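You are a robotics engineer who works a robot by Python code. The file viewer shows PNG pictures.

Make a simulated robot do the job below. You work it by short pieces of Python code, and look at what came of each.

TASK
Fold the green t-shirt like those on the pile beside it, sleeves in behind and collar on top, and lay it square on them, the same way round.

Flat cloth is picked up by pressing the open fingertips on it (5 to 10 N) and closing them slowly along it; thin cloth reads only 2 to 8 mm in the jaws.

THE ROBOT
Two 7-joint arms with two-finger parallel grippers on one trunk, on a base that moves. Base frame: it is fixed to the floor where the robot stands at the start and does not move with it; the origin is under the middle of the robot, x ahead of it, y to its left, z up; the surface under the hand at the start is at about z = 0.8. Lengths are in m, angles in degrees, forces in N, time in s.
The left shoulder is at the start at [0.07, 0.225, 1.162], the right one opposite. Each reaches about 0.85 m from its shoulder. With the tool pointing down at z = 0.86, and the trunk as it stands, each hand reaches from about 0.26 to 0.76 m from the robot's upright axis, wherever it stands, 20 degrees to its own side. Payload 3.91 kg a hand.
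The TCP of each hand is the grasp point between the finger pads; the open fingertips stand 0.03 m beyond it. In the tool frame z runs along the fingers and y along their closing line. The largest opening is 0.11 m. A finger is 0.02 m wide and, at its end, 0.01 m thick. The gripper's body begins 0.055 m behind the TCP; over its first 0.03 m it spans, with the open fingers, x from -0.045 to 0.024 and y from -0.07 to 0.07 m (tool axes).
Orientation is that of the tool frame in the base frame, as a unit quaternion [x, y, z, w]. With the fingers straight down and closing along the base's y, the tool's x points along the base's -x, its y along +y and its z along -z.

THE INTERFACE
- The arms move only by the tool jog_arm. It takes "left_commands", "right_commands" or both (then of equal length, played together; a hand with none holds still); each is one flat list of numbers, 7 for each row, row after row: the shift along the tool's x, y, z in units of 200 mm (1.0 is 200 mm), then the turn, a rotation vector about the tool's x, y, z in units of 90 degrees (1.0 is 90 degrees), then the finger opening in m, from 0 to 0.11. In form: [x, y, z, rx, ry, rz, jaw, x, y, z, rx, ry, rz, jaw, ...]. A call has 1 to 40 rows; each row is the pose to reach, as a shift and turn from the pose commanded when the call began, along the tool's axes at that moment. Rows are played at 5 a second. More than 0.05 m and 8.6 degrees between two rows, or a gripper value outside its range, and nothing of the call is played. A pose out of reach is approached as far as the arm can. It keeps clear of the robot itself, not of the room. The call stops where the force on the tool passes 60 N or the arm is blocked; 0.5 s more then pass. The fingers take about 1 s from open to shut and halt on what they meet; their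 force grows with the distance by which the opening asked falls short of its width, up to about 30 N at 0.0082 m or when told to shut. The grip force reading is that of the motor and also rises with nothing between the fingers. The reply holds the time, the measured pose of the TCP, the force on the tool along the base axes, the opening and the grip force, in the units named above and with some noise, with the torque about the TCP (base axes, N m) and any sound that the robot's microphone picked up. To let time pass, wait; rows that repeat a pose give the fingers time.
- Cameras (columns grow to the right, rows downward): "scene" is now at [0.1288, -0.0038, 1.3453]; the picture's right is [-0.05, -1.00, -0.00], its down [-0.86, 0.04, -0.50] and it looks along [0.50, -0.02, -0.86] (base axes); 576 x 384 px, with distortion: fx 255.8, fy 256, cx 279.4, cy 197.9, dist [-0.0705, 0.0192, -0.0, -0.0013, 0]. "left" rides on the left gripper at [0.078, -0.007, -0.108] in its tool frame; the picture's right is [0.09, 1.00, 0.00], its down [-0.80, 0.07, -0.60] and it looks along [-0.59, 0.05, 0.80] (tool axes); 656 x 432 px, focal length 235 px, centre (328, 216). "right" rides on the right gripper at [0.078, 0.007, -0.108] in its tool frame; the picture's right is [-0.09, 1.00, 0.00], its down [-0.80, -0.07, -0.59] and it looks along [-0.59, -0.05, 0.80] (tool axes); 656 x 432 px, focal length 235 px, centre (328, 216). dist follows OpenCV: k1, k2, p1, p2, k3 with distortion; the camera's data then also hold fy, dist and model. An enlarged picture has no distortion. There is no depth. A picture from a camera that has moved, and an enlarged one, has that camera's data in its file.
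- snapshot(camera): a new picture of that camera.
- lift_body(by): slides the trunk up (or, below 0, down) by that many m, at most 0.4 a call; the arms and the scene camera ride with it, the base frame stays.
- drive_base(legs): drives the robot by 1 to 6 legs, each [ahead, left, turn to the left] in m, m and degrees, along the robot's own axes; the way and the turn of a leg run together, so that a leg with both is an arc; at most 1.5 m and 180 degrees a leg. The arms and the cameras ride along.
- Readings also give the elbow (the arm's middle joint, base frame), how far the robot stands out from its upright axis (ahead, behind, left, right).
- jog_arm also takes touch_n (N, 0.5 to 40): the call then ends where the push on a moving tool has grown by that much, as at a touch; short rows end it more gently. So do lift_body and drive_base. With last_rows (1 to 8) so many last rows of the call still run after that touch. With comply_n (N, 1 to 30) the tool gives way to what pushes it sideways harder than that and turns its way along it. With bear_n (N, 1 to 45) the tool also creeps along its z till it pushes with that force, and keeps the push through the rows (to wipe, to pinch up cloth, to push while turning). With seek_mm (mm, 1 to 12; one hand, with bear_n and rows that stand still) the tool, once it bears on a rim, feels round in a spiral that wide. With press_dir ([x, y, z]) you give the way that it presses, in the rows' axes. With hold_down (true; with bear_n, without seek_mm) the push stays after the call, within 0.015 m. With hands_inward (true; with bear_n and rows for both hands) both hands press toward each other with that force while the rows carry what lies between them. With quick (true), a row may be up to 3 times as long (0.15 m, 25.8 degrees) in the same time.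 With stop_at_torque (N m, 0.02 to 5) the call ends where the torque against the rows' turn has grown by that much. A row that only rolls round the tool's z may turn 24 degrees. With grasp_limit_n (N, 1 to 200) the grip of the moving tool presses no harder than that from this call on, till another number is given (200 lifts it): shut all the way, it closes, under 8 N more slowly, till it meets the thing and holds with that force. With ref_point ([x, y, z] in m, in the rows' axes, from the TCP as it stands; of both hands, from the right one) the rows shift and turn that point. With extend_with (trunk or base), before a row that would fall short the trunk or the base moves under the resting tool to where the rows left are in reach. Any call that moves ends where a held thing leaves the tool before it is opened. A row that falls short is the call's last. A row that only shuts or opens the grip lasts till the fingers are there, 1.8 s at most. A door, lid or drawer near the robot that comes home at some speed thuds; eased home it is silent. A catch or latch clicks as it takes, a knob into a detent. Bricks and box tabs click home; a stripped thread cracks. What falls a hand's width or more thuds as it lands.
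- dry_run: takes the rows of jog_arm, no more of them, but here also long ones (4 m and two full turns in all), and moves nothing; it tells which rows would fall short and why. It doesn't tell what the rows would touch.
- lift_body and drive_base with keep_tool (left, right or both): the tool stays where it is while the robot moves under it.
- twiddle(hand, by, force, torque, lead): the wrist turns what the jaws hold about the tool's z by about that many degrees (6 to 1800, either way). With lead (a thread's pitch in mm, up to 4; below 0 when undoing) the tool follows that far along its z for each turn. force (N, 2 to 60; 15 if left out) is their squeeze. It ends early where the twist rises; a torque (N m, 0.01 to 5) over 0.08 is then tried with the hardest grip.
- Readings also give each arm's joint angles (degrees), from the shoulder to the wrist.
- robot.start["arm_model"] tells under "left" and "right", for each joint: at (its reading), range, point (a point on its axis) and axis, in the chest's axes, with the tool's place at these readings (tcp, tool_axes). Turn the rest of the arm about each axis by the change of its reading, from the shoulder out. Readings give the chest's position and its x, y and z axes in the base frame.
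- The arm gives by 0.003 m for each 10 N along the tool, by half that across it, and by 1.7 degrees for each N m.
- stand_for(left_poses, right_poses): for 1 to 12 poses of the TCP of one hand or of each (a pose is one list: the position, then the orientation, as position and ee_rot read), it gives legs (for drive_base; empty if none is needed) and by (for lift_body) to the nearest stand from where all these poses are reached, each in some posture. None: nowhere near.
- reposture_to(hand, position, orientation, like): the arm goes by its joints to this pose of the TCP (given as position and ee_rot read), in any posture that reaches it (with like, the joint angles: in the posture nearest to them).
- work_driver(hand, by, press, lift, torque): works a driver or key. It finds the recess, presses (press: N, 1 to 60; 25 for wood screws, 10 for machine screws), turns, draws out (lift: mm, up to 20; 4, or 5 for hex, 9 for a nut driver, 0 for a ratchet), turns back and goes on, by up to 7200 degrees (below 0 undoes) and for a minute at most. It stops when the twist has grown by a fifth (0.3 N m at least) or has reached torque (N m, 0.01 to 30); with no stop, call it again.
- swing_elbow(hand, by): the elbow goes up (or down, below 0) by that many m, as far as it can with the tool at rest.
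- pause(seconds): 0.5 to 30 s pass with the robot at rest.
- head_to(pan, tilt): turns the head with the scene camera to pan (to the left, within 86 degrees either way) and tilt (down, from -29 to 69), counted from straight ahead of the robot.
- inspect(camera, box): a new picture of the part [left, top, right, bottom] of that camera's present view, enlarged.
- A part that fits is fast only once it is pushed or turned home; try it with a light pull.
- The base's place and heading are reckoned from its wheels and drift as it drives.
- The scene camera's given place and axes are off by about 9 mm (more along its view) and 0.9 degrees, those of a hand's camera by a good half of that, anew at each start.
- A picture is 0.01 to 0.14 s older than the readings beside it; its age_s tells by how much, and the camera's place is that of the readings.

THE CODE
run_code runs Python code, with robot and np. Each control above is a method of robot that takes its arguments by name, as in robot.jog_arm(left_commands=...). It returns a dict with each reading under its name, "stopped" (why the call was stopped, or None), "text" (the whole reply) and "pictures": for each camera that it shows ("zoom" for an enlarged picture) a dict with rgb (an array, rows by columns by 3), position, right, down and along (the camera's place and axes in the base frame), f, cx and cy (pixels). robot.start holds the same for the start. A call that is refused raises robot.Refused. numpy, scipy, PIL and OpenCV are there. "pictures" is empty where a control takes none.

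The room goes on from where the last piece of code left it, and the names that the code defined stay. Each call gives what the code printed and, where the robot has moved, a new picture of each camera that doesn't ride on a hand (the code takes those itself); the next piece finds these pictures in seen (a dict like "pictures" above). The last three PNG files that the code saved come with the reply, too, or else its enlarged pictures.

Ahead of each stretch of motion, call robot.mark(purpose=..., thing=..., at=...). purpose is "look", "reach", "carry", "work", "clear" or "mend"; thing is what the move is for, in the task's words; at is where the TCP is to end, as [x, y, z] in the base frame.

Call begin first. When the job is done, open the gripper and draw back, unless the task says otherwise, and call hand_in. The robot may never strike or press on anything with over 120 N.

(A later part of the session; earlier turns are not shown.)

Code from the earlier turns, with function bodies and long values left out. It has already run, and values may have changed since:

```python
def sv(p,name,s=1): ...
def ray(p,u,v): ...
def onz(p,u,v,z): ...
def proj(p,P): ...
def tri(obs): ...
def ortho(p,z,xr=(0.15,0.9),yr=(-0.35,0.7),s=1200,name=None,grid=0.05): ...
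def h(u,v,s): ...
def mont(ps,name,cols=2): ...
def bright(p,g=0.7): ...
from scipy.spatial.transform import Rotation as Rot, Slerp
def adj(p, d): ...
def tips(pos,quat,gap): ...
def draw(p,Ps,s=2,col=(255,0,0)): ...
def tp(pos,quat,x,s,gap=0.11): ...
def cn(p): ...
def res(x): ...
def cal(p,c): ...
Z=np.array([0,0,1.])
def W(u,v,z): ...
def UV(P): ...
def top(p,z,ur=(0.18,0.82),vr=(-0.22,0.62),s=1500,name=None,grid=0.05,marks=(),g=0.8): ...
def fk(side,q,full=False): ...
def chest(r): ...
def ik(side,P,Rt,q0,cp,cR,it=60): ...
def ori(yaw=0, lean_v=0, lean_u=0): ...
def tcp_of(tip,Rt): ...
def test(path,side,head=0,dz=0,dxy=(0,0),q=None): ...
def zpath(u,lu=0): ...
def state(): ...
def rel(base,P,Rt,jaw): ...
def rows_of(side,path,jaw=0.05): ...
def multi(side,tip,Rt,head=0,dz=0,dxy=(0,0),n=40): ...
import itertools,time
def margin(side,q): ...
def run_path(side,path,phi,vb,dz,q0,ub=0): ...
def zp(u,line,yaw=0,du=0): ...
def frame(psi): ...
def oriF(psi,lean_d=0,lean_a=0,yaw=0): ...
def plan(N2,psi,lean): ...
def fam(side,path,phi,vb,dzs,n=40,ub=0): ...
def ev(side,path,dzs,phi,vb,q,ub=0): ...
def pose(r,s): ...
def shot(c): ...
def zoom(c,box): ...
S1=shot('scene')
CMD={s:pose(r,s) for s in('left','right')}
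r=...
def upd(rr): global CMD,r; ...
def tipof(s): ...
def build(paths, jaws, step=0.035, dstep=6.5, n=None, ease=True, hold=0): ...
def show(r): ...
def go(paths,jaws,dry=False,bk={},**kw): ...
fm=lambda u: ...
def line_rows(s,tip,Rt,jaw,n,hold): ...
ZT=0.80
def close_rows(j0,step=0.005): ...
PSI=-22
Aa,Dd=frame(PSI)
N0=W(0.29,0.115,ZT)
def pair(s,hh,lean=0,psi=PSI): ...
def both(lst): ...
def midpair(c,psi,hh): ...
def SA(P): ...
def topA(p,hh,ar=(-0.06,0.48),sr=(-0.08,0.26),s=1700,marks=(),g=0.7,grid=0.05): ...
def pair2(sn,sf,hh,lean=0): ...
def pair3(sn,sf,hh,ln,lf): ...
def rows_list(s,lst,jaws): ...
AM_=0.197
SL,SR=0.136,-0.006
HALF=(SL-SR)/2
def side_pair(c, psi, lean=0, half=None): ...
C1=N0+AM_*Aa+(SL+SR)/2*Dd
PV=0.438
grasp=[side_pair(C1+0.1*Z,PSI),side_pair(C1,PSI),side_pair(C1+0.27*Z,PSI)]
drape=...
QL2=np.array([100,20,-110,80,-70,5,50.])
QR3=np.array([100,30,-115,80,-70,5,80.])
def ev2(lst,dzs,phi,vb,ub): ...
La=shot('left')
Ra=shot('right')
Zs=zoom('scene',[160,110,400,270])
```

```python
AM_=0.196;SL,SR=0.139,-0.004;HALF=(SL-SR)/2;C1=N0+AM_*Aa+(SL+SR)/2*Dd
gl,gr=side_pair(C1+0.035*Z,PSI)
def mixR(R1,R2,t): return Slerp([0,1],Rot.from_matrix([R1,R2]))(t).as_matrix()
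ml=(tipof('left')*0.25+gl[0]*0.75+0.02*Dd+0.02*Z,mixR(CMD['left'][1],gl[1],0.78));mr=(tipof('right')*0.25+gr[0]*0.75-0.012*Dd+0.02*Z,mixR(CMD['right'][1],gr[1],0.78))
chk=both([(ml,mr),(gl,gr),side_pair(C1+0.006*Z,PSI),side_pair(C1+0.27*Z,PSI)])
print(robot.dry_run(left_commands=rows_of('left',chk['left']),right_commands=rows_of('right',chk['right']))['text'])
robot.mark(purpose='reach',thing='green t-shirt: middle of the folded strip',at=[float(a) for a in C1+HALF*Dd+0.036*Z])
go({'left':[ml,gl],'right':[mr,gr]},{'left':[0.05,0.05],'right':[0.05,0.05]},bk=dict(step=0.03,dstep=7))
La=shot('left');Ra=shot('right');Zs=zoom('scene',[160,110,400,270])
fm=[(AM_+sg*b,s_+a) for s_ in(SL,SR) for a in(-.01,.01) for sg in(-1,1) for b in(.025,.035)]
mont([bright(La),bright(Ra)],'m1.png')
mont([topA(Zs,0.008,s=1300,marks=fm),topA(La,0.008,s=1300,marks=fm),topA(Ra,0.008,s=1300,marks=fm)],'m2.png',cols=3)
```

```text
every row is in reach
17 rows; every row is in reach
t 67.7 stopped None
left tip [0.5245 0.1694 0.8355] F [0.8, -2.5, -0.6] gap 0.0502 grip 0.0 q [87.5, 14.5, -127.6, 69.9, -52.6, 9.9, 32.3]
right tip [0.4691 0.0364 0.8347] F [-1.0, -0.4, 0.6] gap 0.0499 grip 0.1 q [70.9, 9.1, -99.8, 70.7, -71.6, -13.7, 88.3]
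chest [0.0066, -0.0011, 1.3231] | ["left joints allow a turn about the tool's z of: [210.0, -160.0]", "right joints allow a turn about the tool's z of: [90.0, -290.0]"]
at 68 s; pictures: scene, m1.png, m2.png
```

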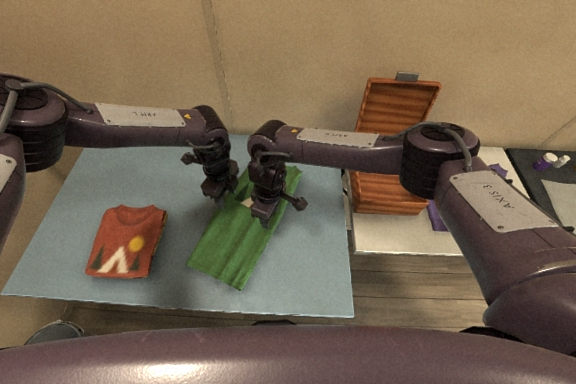

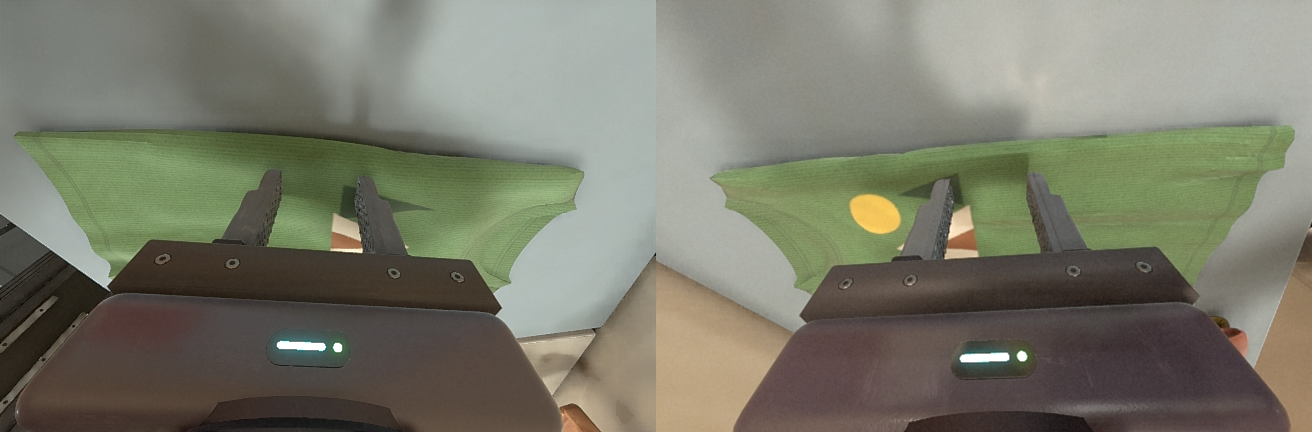

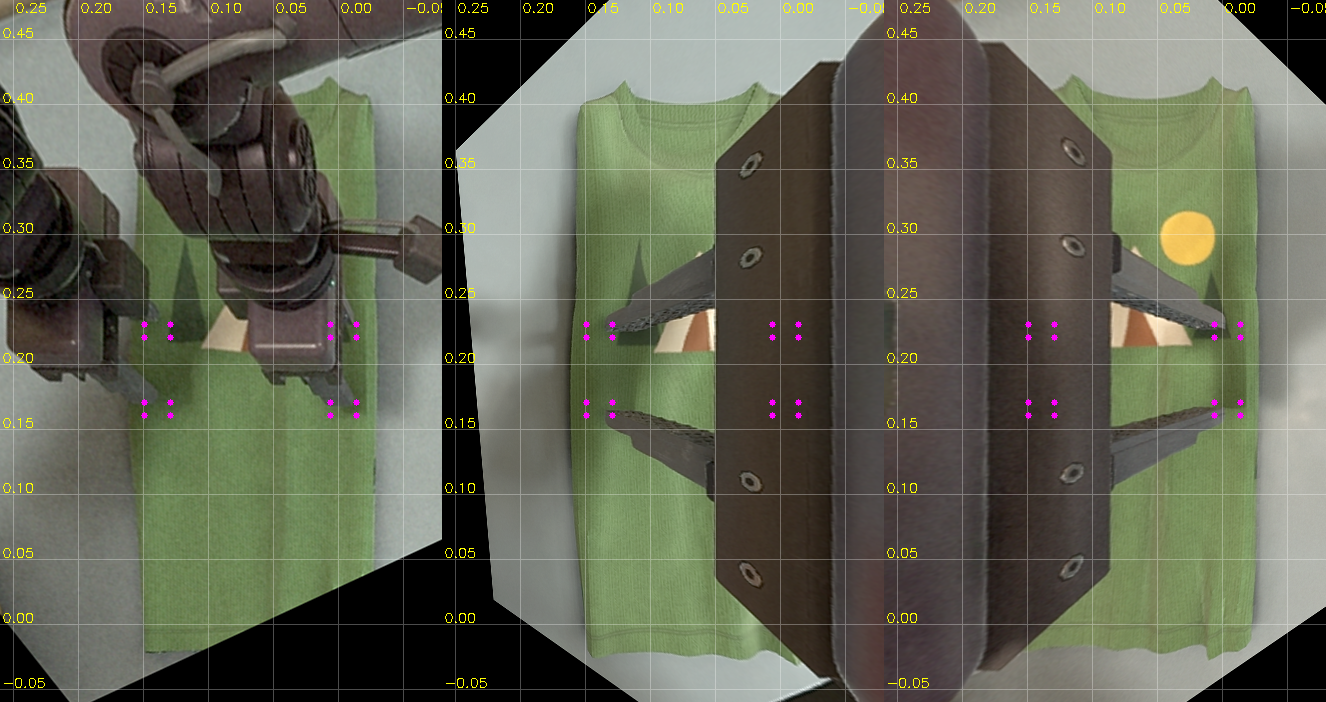

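```python
AM_=0.189;C1=N0+AM_*Aa+(SL+SR)/2*Dd
gl,gr=side_pair(C1+0.012*Z,PSI)
def press_rows(s,g):
    t0=tipof(s);pts_=[g[0]+0.012*Z,g[0]+0.004*Z,g[0]]+[g[0]]*7
    return [float(a) for p in pts_ for a in rel(CMD[s],tcp_of(p,g[1]),g[1],0.05)]
robot.mark(purpose='reach',thing='green t-shirt: middle of the folded strip',at=[float(a) for a in C1+HALF*Dd+0.036*Z])
upd(robot.jog_arm(left_commands=press_rows('left',gl),right_commands=press_rows('right',gr),bear_n=7));show(r)
if min(r['left_ft_force'][2],r['right_ft_force'][2])>4:
    cr=[float(a) for j in(0.044,0.038,0.032,0.026,0.02,0.014,0,0) for a in [0,0,0,0,0,0,j]]
    upd(robot.jog_arm(left_commands=cr,right_commands=cr,bear_n=7));show(r)
La=shot('left');Ra=shot('right')
mont([bright(zoom('left',[220,110,420,242])),bright(zoom('right',[230,110,430,242])),bright(La),bright(Ra)],'m1.png')
```

```text
t 70.0 stopped None
left tip [0.5174 0.1732 0.8042] F [0.4, -3.1, 7.2] gap 0.0502 grip 0.0 q [83.5, 13.7, -128.5, 66.7, -50.2, 8.4, 31.2]
right tip [0.4637 0.041  0.8068] F [-1.2, 0.6, 2.4] gap 0.0496 grip 0.1 q [68.1, 7.2, -101.4, 67.0, -68.3, -15.1, 86.5]
chest [0.0052, -0.0007, 1.3232] | ["left joints allow a turn about the tool's z of: [210.0, -320.0]", "right joints allow a turn about the tool's z of: [220.0, -290.0]"]
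at 70 s; pictures: scene, m1.png
```

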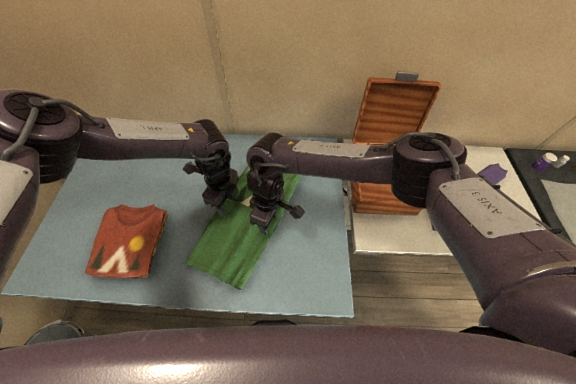

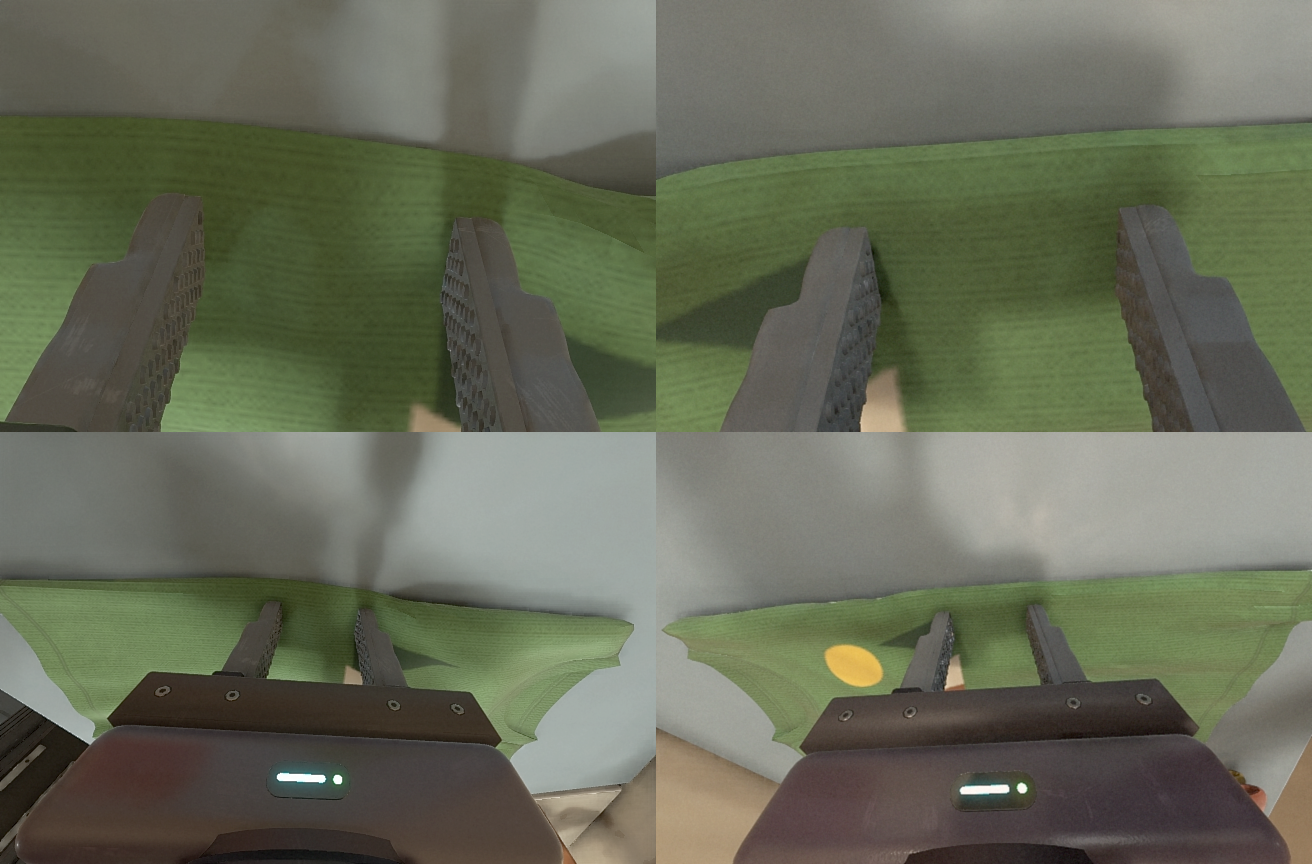

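```python
hold=[0,0,0,0,0,0,0.05]*4
upd(robot.jog_arm(left_commands=hold,right_commands=hold,bear_n=7));show(r)
if min(r['left_ft_force'][2],r['right_ft_force'][2])>4.5:
    cr=[float(a) for j in(0.044,0.038,0.032,0.026,0.02,0.014,0,0) for a in [0,0,0,0,0,0,j]]
    upd(robot.jog_arm(left_commands=cr,right_commands=cr,bear_n=7));show(r)
La=shot('left');Ra=shot('right')
mont([bright(zoom('left',[220,110,420,242])),bright(zoom('right',[230,110,430,242])),bright(La),bright(Ra)],'m1.png')
```

```text
t 71.2 stopped None
left tip [0.5174 0.1732 0.8041] F [1.2, -2.9, 7.2] gap 0.0502 grip 0.1 q [83.4, 13.6, -128.5, 66.7, -50.2, 8.4, 31.1]
right tip [0.4636 0.0409 0.8048] F [-0.7, 0.5, 5.8] gap 0.0496 grip 0.0 q [67.9, 7.1, -101.5, 66.7, -68.0, -15.1, 86.2]
chest [0.0049, -0.0008, 1.3232] | ["left joints allow a turn about the tool's z of: [210.0, -320.0]", "right joints allow a turn about the tool's z of: [220.0, -290.0]"]
t 78.4 stopped None
left tip [0.5174 0.1729 0.8043] F [2.2, -1.3, 7.4] gap 0.007 grip 7.3 q [83.4, 13.8, -128.3, 66.8, -50.1, 8.3, 31.1]
right tip [0.4643 0.0414 0.8049] F [-1.0, -0.7, 7.1] gap 0.0075 grip 13.7 q [67.7, 7.4, -101.2, 66.9, -67.7, -15.2, 86.1]
chest [0.0048, -0.0007, 1.3231] | ["left joints allow a turn about the tool's z of: [210.0, -320.0]", "right joints allow a turn about the tool's z of: [220.0, -290.0]"]
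at 79 s; pictures: scene, m1.png
```

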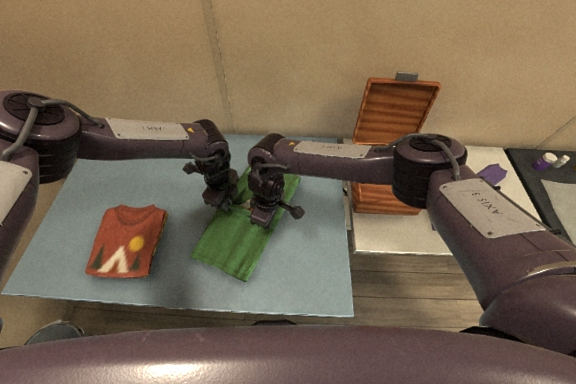

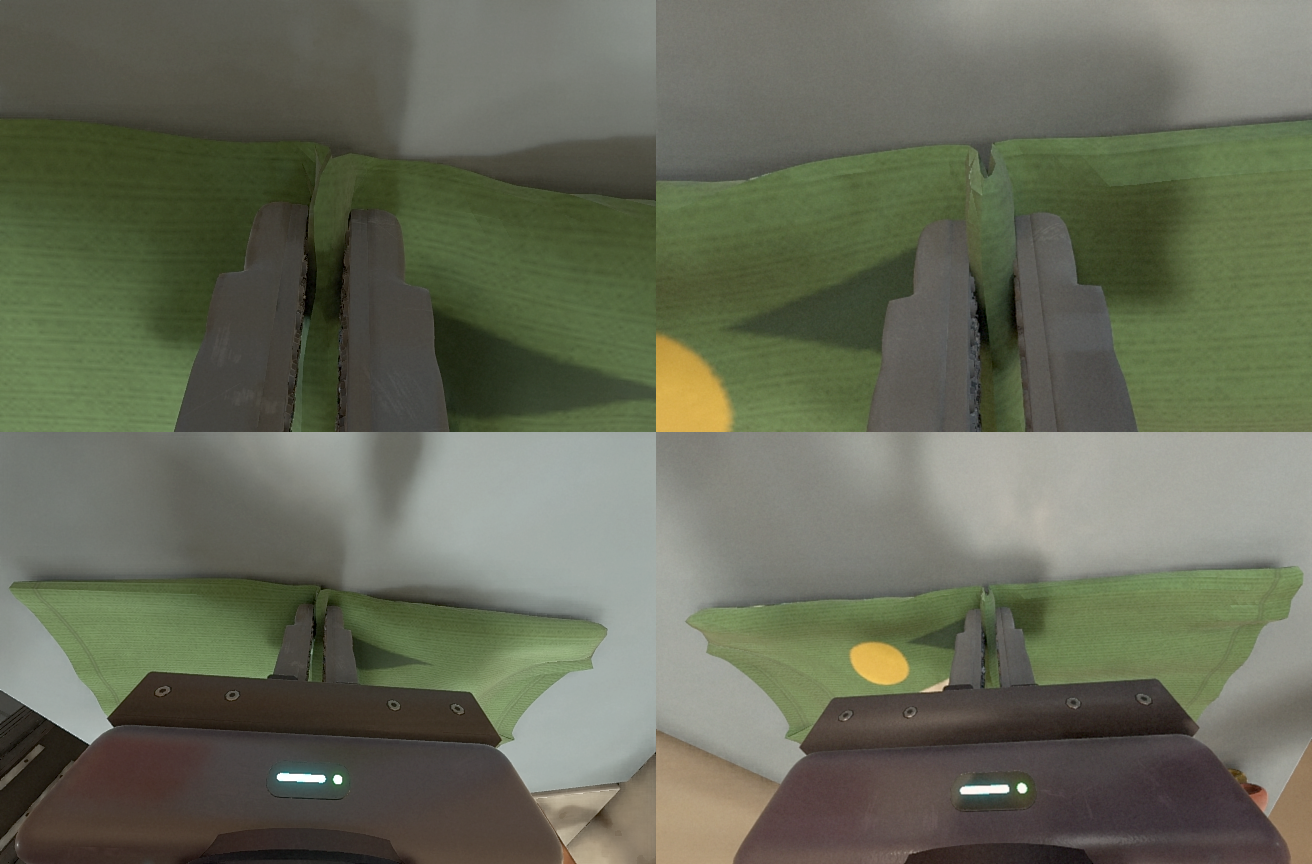

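```python
for uv in((150,205),(100,255),(75,283)): print('left wall foot',UV(onz(S1,*uv,0.0)).round(2))
still=[0,0,0,0,0,0,0.0]*3
upd(robot.jog_arm(left_commands=still,right_commands=still,grasp_limit_n=25));show(r)
Cg=(tipof('left')+tipof('right'))/2;HALF=np.linalg.norm(tipof('left')-tipof('right'))/2+0.0005;print(UV(Cg),HALF)
UB,VB=-0.03,0.33
Ctop=W(0.525-UB,PV-VB,ZT+0.278)
def lerp(t,hh): c=Cg+(Ctop-Cg)*t;c[2]=ZT+hh;return side_pair(c,PSI+(1-PSI)*t)
wps=[lerp(0,0.08),lerp(0.03,0.17),lerp(0.3,0.245),lerp(1,0.278)]
off=W(-UB,-VB,0)
dr=[side_pair(W(0.41,PV,0.955)+off,1,10),side_pair(W(0.295,PV,0.853)+off,1,25),side_pair(W(0.26,PV,0.87)+off,1,22)]
B=both(wps+dr);print(robot.dry_run(left_commands=rows_of('left',B['left'],0),right_commands=rows_of('right',B['right'],0))['text'])
```

```text
left wall foot [0.32 1.12 0.  ]
left wall foot [-0.06  1.12  0.  ]
left wall foot [-0.23  1.1  -0.  ]
t 82.2 stopped None
left tip [0.5174 0.1728 0.8043] F [2.9, -1.2, 6.6] gap 0.0058 grip 22.5 q [83.4, 13.6, -128.4, 66.8, -50.4, 8.1, 31.3]
right tip [0.4644 0.0415 0.8049] F [-1.3, -0.8, 7.3] gap 0.007 grip 23.8 q [67.7, 7.4, -101.2, 66.9, -67.6, -15.2, 86.1]
chest [0.0048, -0.0008, 1.3231] | ["left joints allow a turn about the tool's z of: [210.0, -320.0]", "right joints allow a turn about the tool's z of: [220.0, -290.0]"]
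[0.49089457 0.1071461  0.80460126] 0.07133189503306261
every row is in reach
at 82 s; pictures: scene
```

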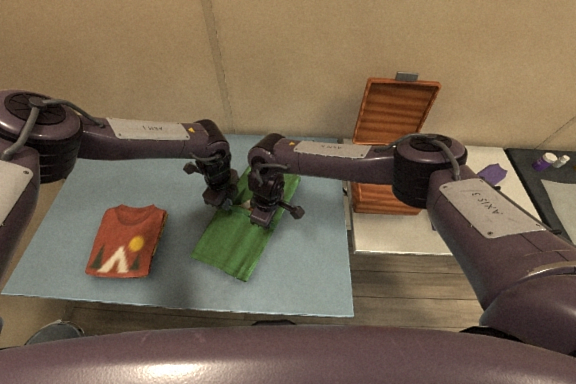

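```python
robot.mark(purpose='work',thing='green t-shirt: fold it in half',at=[float(a) for a in tcp_of(*wps[-1][0])])
go(both(wps),{'left':[0,0],'right':[0,0]},bk=dict(step=0.018,dstep=3))
La=shot('left');Ra=shot('right');Sa=shot('scene');Zs=zoom('scene',[170,110,380,250])
sv({'rgb':bright(Zs)},'z1.png',2)
mont([bright(zoom('left',[220,70,420,202])),bright(zoom('right',[230,70,430,202])),bright(La),bright(Ra)],'m1.png')
```

```text
25 rows; every row is in reach
t 88.8 stopped None
left tip [0.5543 0.1807 1.0753] F [0.3, -1.0, -1.4] gap 0.0058 grip 21.9 q [113.3, 20.0, -119.0, 78.1, -73.8, 25.3, 51.7]
right tip [0.557  0.0375 1.0747] F [-2.7, 0.6, -0.3] gap 0.0067 grip 24.6 q [113.5, 1.8, -120.5, 69.8, -70.6, 32.1, 71.4]
chest [0.007, -0.001, 1.322] | ["left joints allow a turn about the tool's z of: [240.0, -120.0]", "right joints allow a turn about the tool's z of: [110.0, -260.0]"]
at 89 s; pictures: scene, z1.png, m1.png
```

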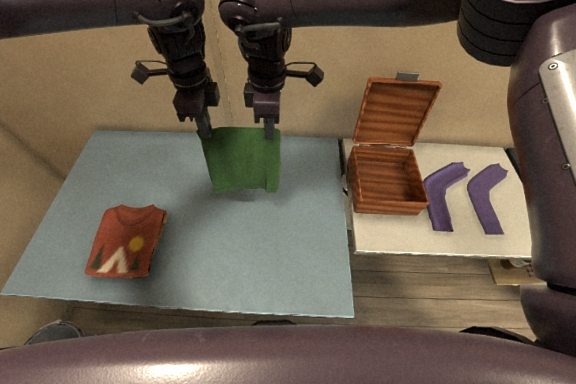

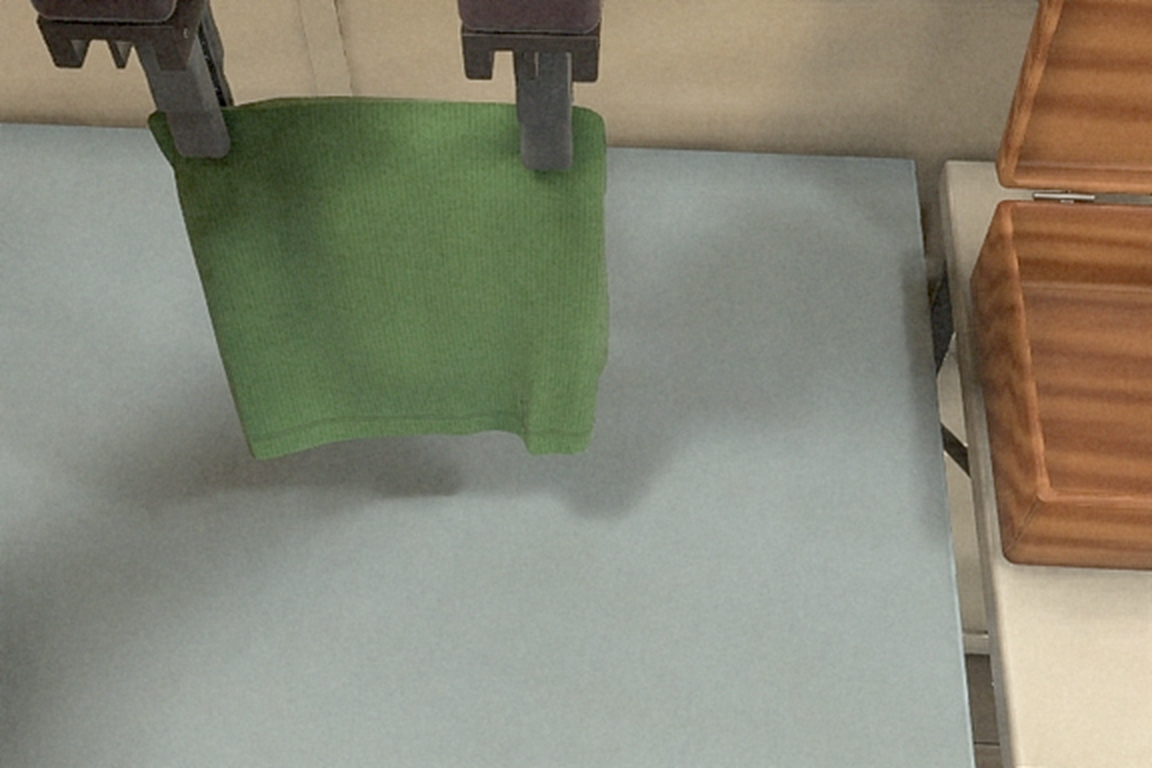

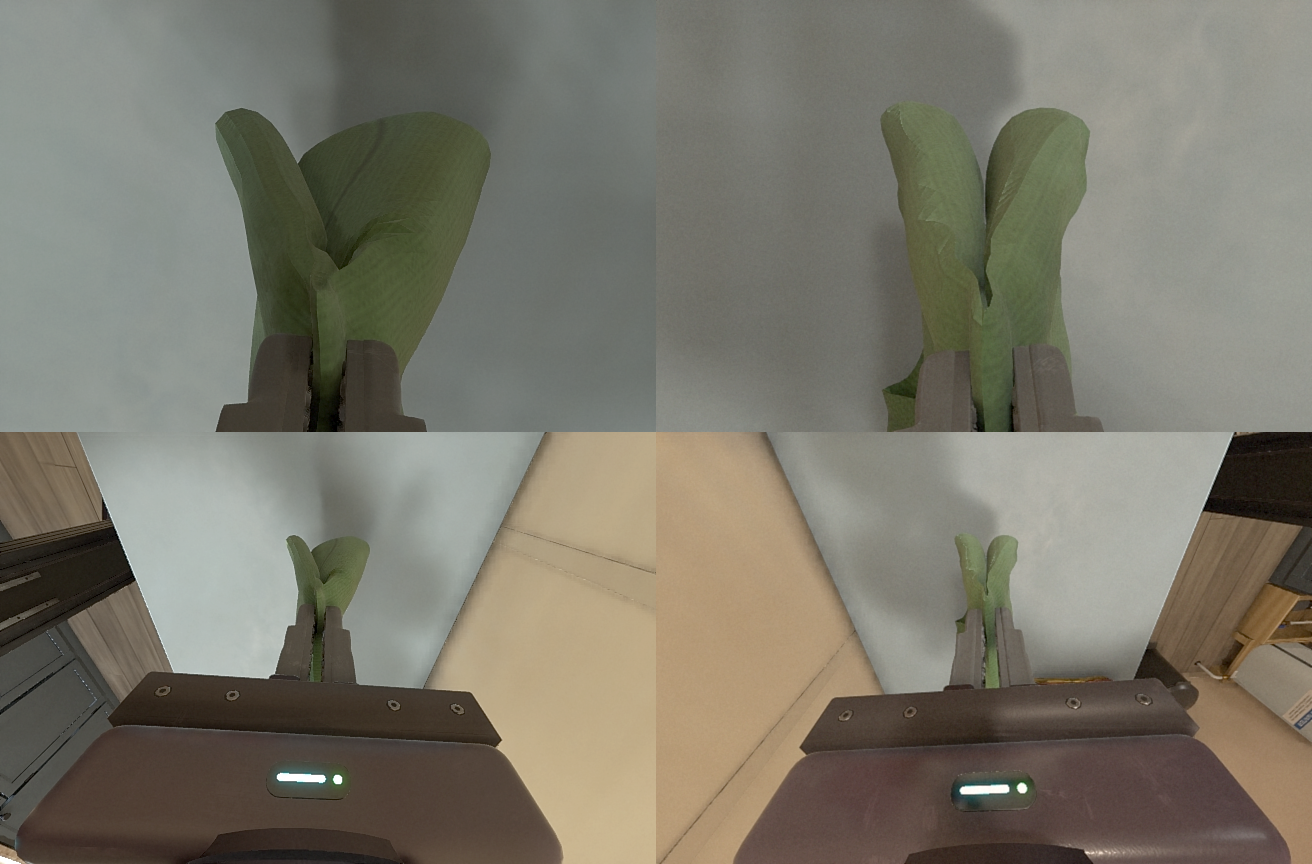

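```python
hl=tri([(Zs,*h(256,459,2)),(La,291,104)]);hr=tri([(Zs,*h(585,452,2)),(Ra,1008-656,104)])
print('hem corners',UV(hl[0]).round(3),hl[1],UV(hr[0]).round(3),hr[1])
top(zoom('scene',[70,185,205,290]),0.83,ur=(0.22,0.56),vr=(0.3,0.58),s=2200,name='o1.png')
if min(hl[0][2],hr[0][2])>0.85:
    robot.mark(purpose='carry',thing='green t-shirt to the pile',at=[float(a) for a in W(0.525,PV+HALF,ZT+0.308)])
    upd(robot.drive_base(legs=[[0.003,0.331,0]]));show(r);print(r['robot x, y, heading'])
    La=shot('left');Ra=shot('right');Sa=shot('scene');Zs=zoom('scene',[140,110,380,300])
    sv({'rgb':bright(Zs)},'z1.png',2)
    mont([top(Zs,0.832,ur=(0.22,0.56),vr=(0.3,0.58),s=1550),top(La,0.832,ur=(0.22,0.56),vr=(0.3,0.58),s=1550),top(Ra,0.832,ur=(0.22,0.56),vr=(0.3,0.58),s=1550)],'m1.png',cols=3)
```

```text
hem corners [0.509 0.191 0.886] [0.0005, 0.0005] [0.527 0.021 0.879] [0.0011, 0.0011]
t 92.0 stopped None
left tip [0.5262 0.4995 1.0754] F [0.2, -1.9, -0.9] gap 0.0058 grip 22.4 q [113.3, 20.1, -119.0, 78.2, -73.8, 25.3, 51.7]
right tip [0.5283 0.3566 1.0747] F [-1.7, -1.3, -0.1] gap 0.0067 grip 24.0 q [113.6, 1.7, -120.6, 69.7, -70.5, 32.2, 71.0]
chest [0.0843, 0.3111, 1.322] | []
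[0.0814, 0.3112, -13.7]
at 93 s; pictures: scene, o1.png, z1.png, m1.png
```

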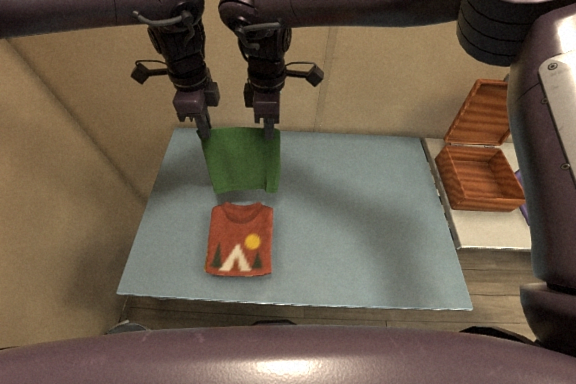

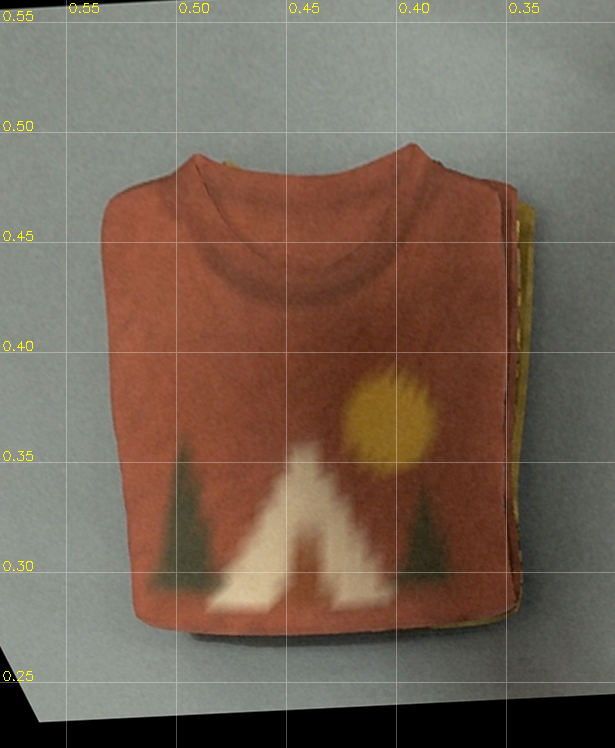

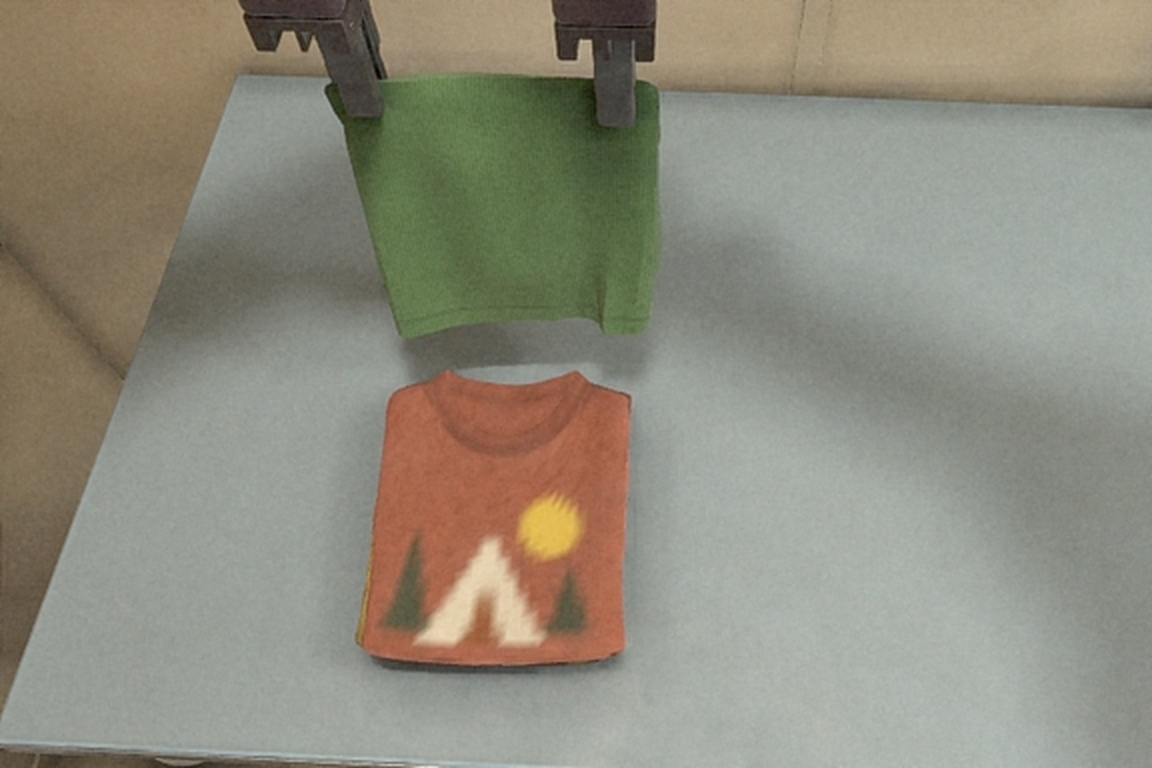

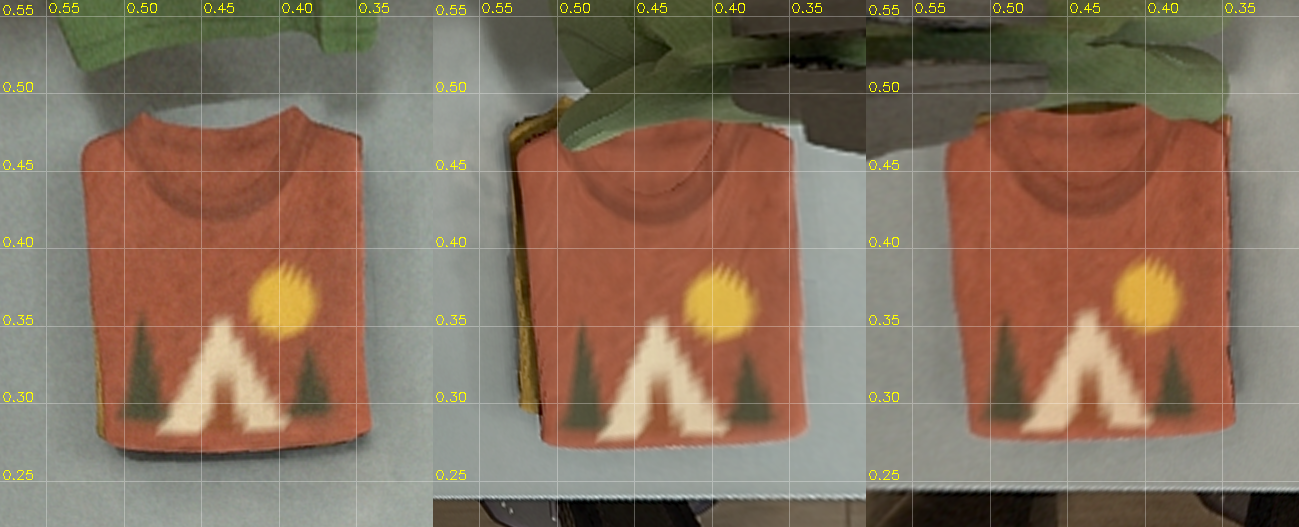

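```python
def sun(p):
    im=np.asarray(p['rgb']).astype(float);P0_=proj(p,W(0.366,0.398,0.834));yy,xx=np.mgrid[:im.shape[0],:im.shape[1]]
    R_=0.032*p['f']/np.linalg.norm(W(0.366,0.398,0.834)-p['position'])
    m=(im[...,1]>0.68*im[...,0])&(im[...,2]<0.45*im[...,0])&(im[...,0]>110)&((xx-P0_[0])**2+(yy-P0_[1])**2<R_**2)
    return xx[m].mean(),yy[m].mean()
X,e=tri([(p,*sun(p)) for p in(Zs,La,Ra)]);print('sun',UV(X).round(4),e)
ZP=0.835
def fpair(u,z,lean,psi=2.5): return side_pair(W(u,0.432+(u-0.383)*np.tan(np.radians(psi)),z),psi,lean)
wps=[fpair(0.538,1.035,0),fpair(0.532,1.008,0),fpair(0.485,0.996,3),fpair(0.44,0.969,8)]
rest=[fpair(0.37,0.915,16),fpair(0.291,0.854,26),fpair(0.27,0.856,26),fpair(0.25,0.87,22),fpair(0.25,0.93,10)]
B=both(wps+rest);print(robot.dry_run(left_commands=rows_of('left',B['left'],0.03),right_commands=rows_of('right',B['right'],0.03))['text'])
robot.mark(purpose='carry',thing='green t-shirt onto the pile',at=[float(a) for a in tcp_of(*rest[1][0])])
go(both(wps),{'left':[0,0],'right':[0,0]},bk=dict(step=0.012))
La=shot('left');Ra=shot('right');Sa=shot('scene');Zs=zoom('scene',[140,130,380,290])
sv({'rgb':bright(Zs)},'z1.png',2)
mont([bright(zoom('left',[220,60,480,231])),bright(zoom('right',[170,60,430,231])),bright(La),bright(Ra)],'m1.png')
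```

```text
sun [0.3654 0.3976 0.8322] [0.0007, 0.0021, 0.0026]
every row is in reach
20 rows; every row is in reach
t 98.3 stopped None
left tip [0.4369 0.5044 0.9692] F [1.8, -1.1, -0.9] gap 0.0058 grip 22.0 q [105.4, 34.3, -120.9, 107.4, -62.3, -1.8, 68.3]
right tip [0.4428 0.3619 0.9689] F [-0.8, -0.7, 2.3] gap 0.0067 grip 24.0 q [105.2, 7.2, -119.3, 95.6, -61.6, 4.3, 90.0]
chest [0.0834, 0.3105, 1.3215] | ["left joints allow a turn about the tool's z of: [250.0, -110.0]", "right joints allow a turn about the tool's z of: [90.0, -280.0]"]
at 98 s; pictures: scene, z1.png, m1.png
```

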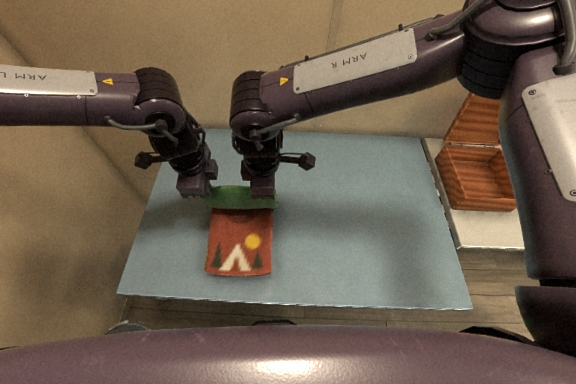

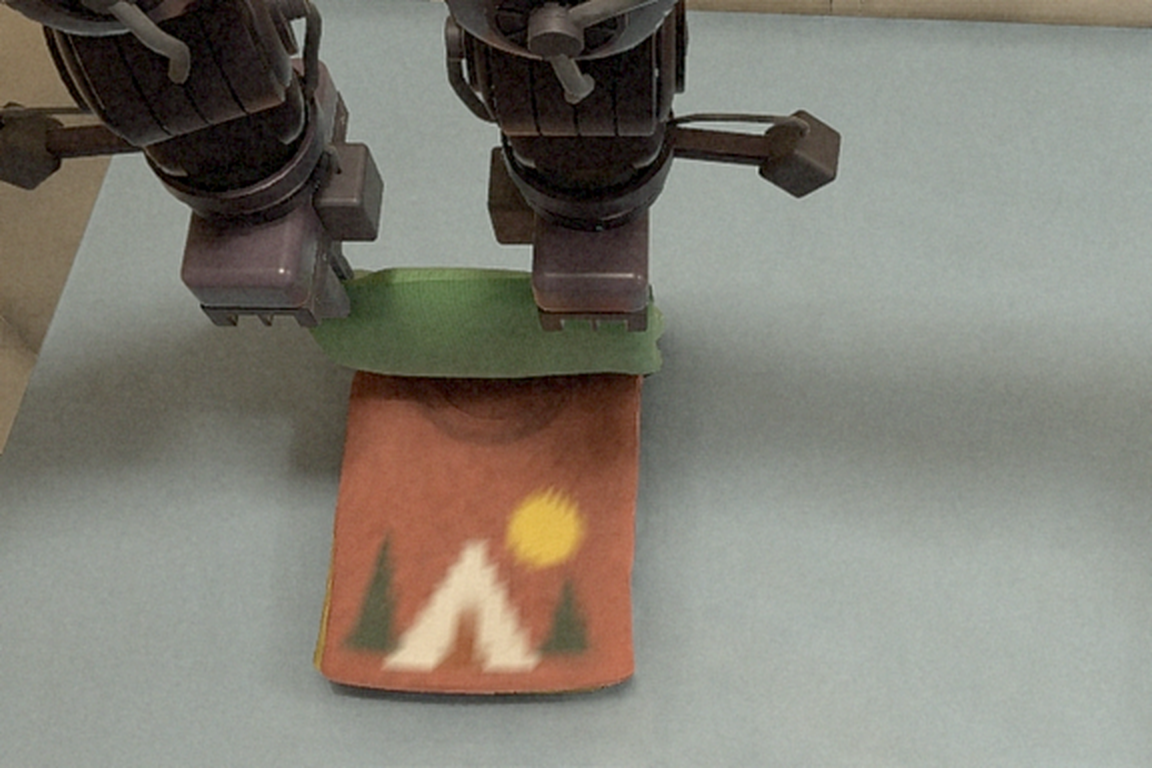

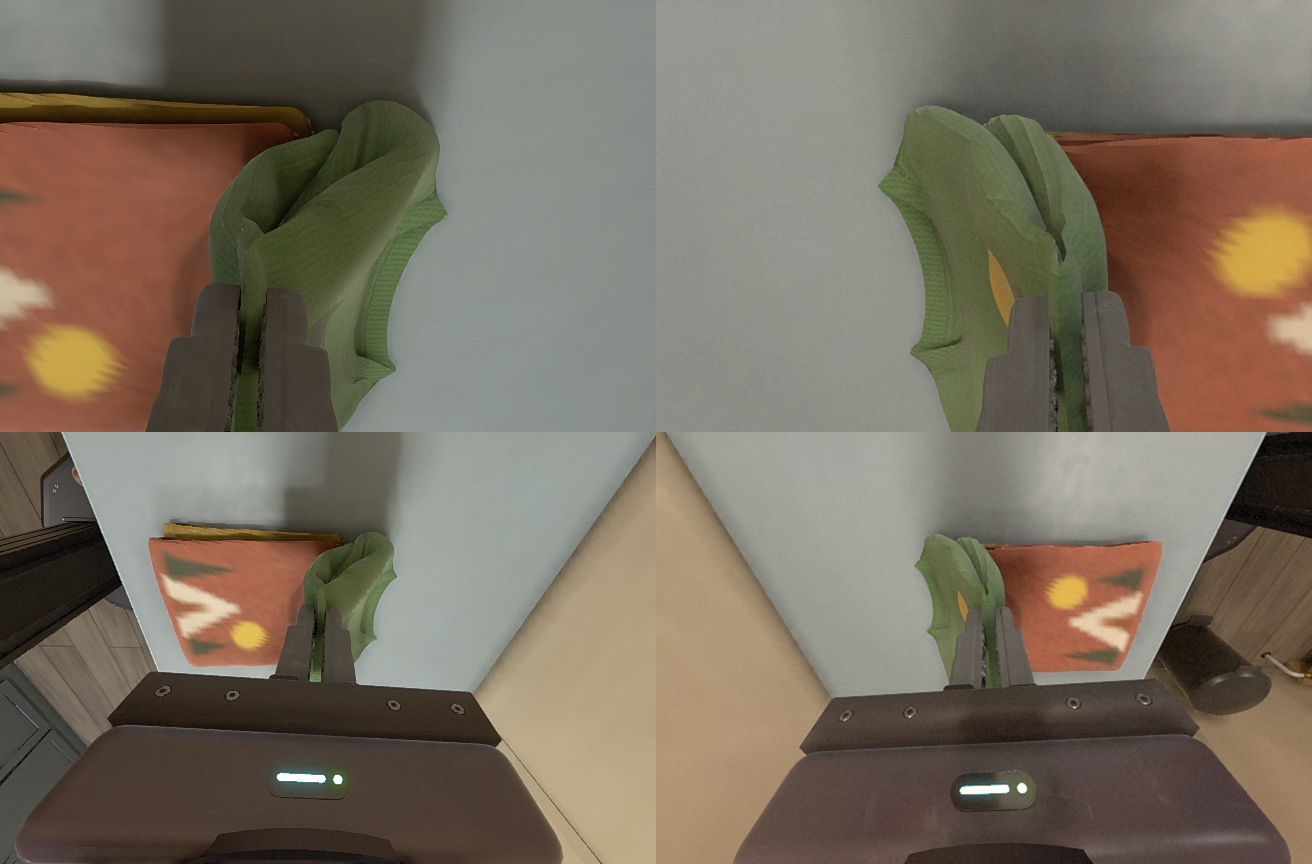

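```python
wps=[fpair(0.37,0.917,16),fpair(0.293,0.854,26)]
go(both(wps),{'left':[0,0],'right':[0,0]},bk=dict(step=0.012))
La=shot('left');Ra=shot('right');Sa=shot('scene');Zs=zoom('scene',[150,170,330,290])
sv({'rgb':bright(Zs)},'z1.png',2)
mont([bright(La),bright(Ra),bright(zoom('left',[260,90,560,288])),bright(zoom('right',[100,90,400,288]))],'m1.png')
red=[(0.272,0.512),(0.281,0.342),(0.473,0.347),(0.466,0.527),(0.488,0.487),(0.492,0.39)]
mont([top(p,0.845,ur=(0.22,0.56),vr=(0.3,0.58),s=1550,marks=red) for p in(Zs,La,Ra)],'m2.png',cols=3)
```

```text
22 rows; every row is in reach
t 103.2 stopped None
left tip [0.2899 0.4996 0.8542] F [2.3, -2.3, 0.5] gap 0.0058 grip 21.7 q [76.7, 46.0, -128.8, 128.4, -37.4, -60.0, 58.8]
right tip [0.2972 0.3575 0.8543] F [0.8, -1.1, 2.7] gap 0.0067 grip 24.3 q [85.1, -9.6, -128.9, 109.4, -70.4, -39.2, 125.6]
chest [0.082, 0.3114, 1.3222] | ["left joints allow a turn about the tool's z of: [250.0, -290.0]", "right joints allow a turn about the tool's z of: [60.0, -70.0]"]
at 104 s; pictures: scene, z1.png, m1.png, m2.png
```

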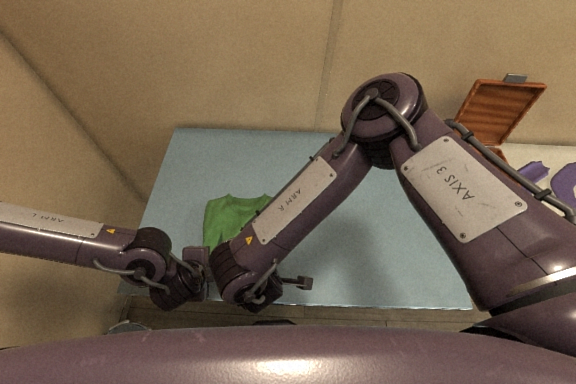

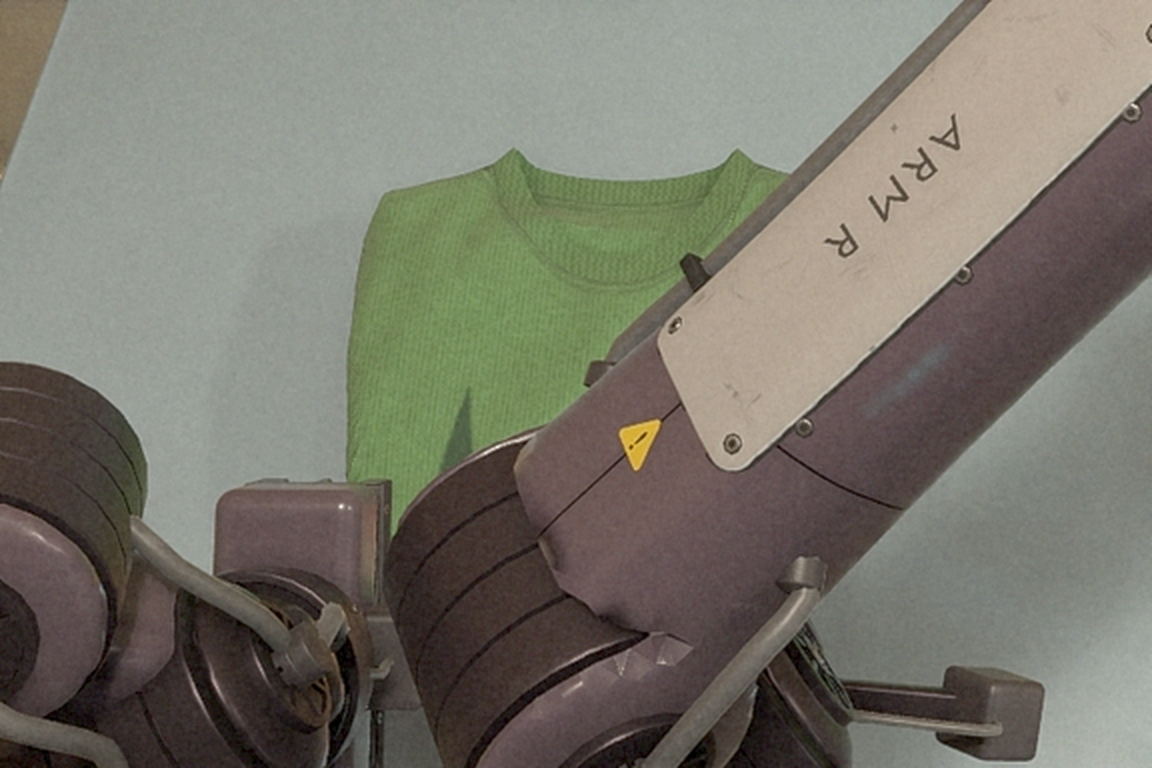

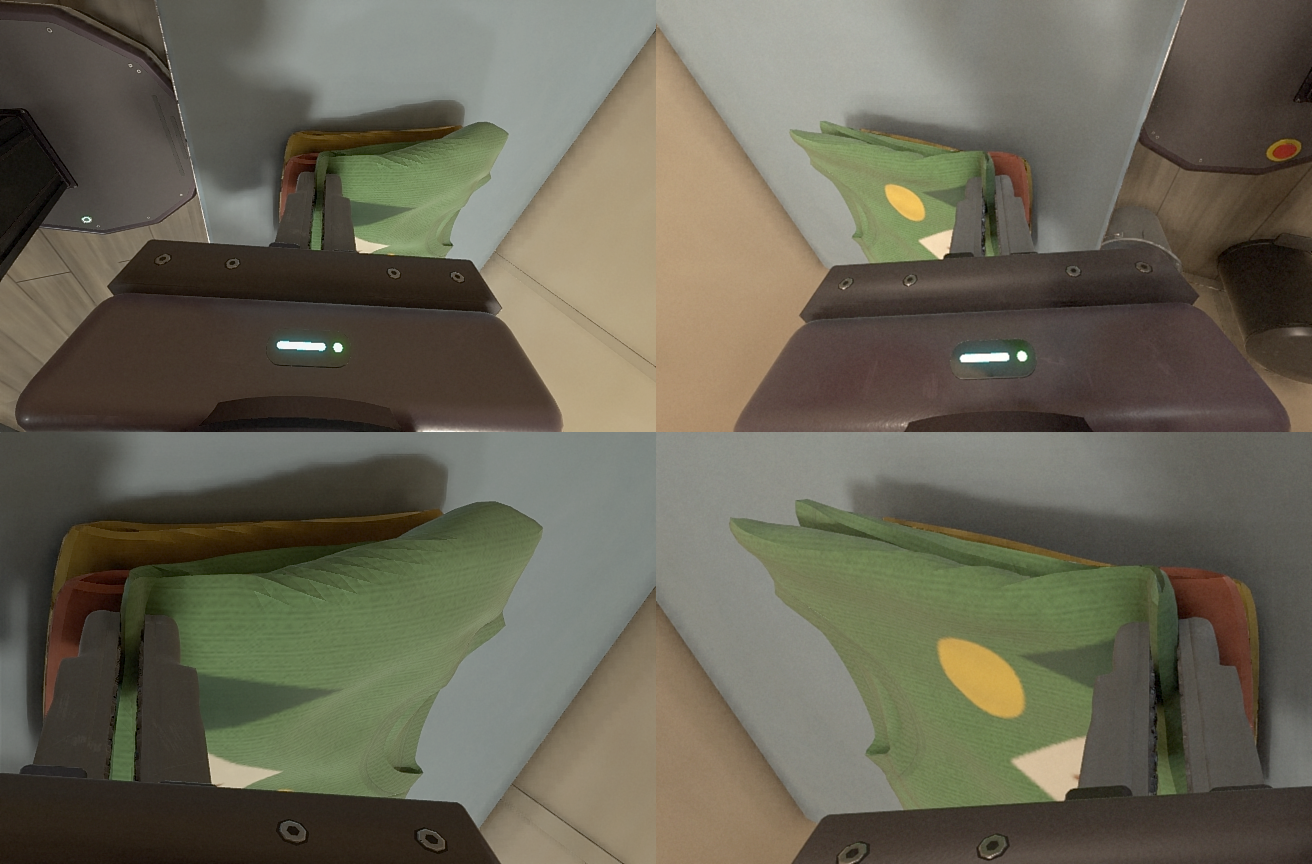

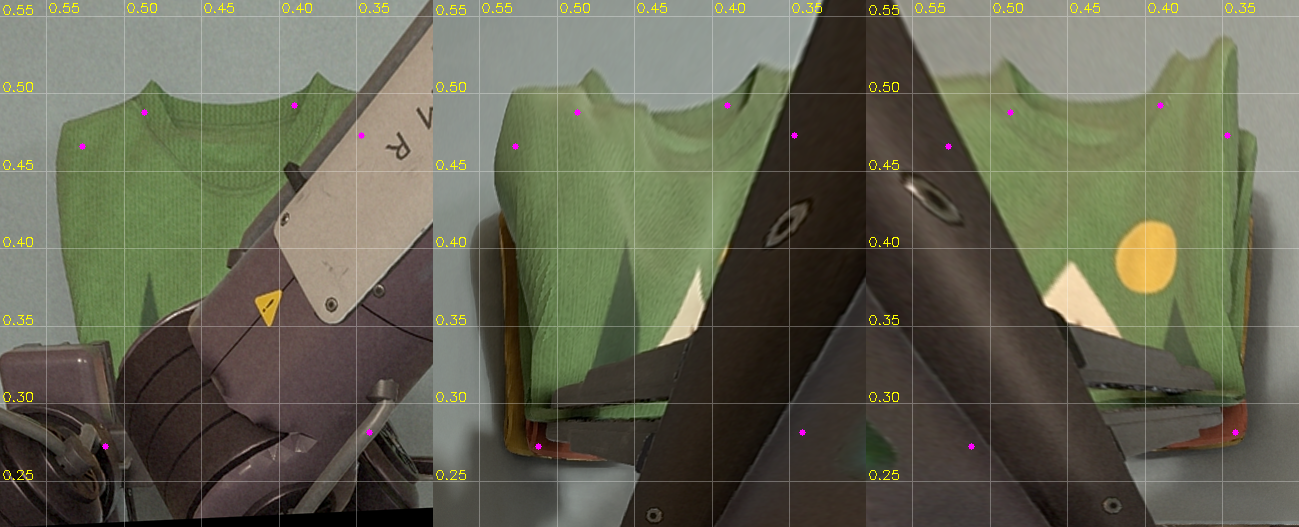

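```python
zl=zoom('left',[260,90,560,288]);zr=zoom('right',[100,90,400,288])
for nm,obs in dict(collarL=[(Zs,*h(514,148,2)),(zl,505,614-432),(zr,866-656,752-432)],collarR=[(Zs,*h(739,149,2)),(zl,422,772-432),(zr,776-656,593-432)],shL=[(Zs,*h(385,194,2)),(zl,542,527-432)],shR=[(Zs,*h(385,194,2)),(zl,542,527-432)]).items():
    X,e=tri(obs);print(nm,UV(X).round(4),e)
for z in(0.84,0.85,0.86): print(z,'shR',UV(onz(zr,730-656,520-432,z)).round(3),'hemR',UV(onz(zr,797-656,501-432,z)).round(3))
print('red near corners',UV(onz(zl,66,578-432,0.828)).round(3),UV(onz(zr,1232-656,577-432,0.828)).round(3))
print('mustard near corners',UV(onz(zl,76,524-432,0.815)).round(3),UV(onz(zr,1245-656,582-432,0.815)).round(3))
```

```text
collarL [0.51   0.4828 0.8465] [0.0023, 0.0019, 0.0029]
collarR [0.5112 0.3745 0.8499] [0.0009, 0.001, 0.0015]
shL [0.472  0.5342 0.8588] [0.0001, 0.0001]
shR [0.472  0.5342 0.8588] [0.0001, 0.0001]
0.84 shR [0.543 0.345 0.84 ] hemR [0.48  0.331 0.84 ]
0.85 shR [0.52 0.34 0.85] hemR [0.462 0.327 0.85 ]
0.86 shR [0.498 0.335 0.86 ] hemR [0.444 0.323 0.86 ]
red near corners [0.276 0.511 0.828] [0.286 0.343 0.828]
mustard near corners [0.283 0.524 0.815] [0.285 0.35  0.815]
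at 104 s; pictures: 200_zoom.png, 201_zoom.png
```

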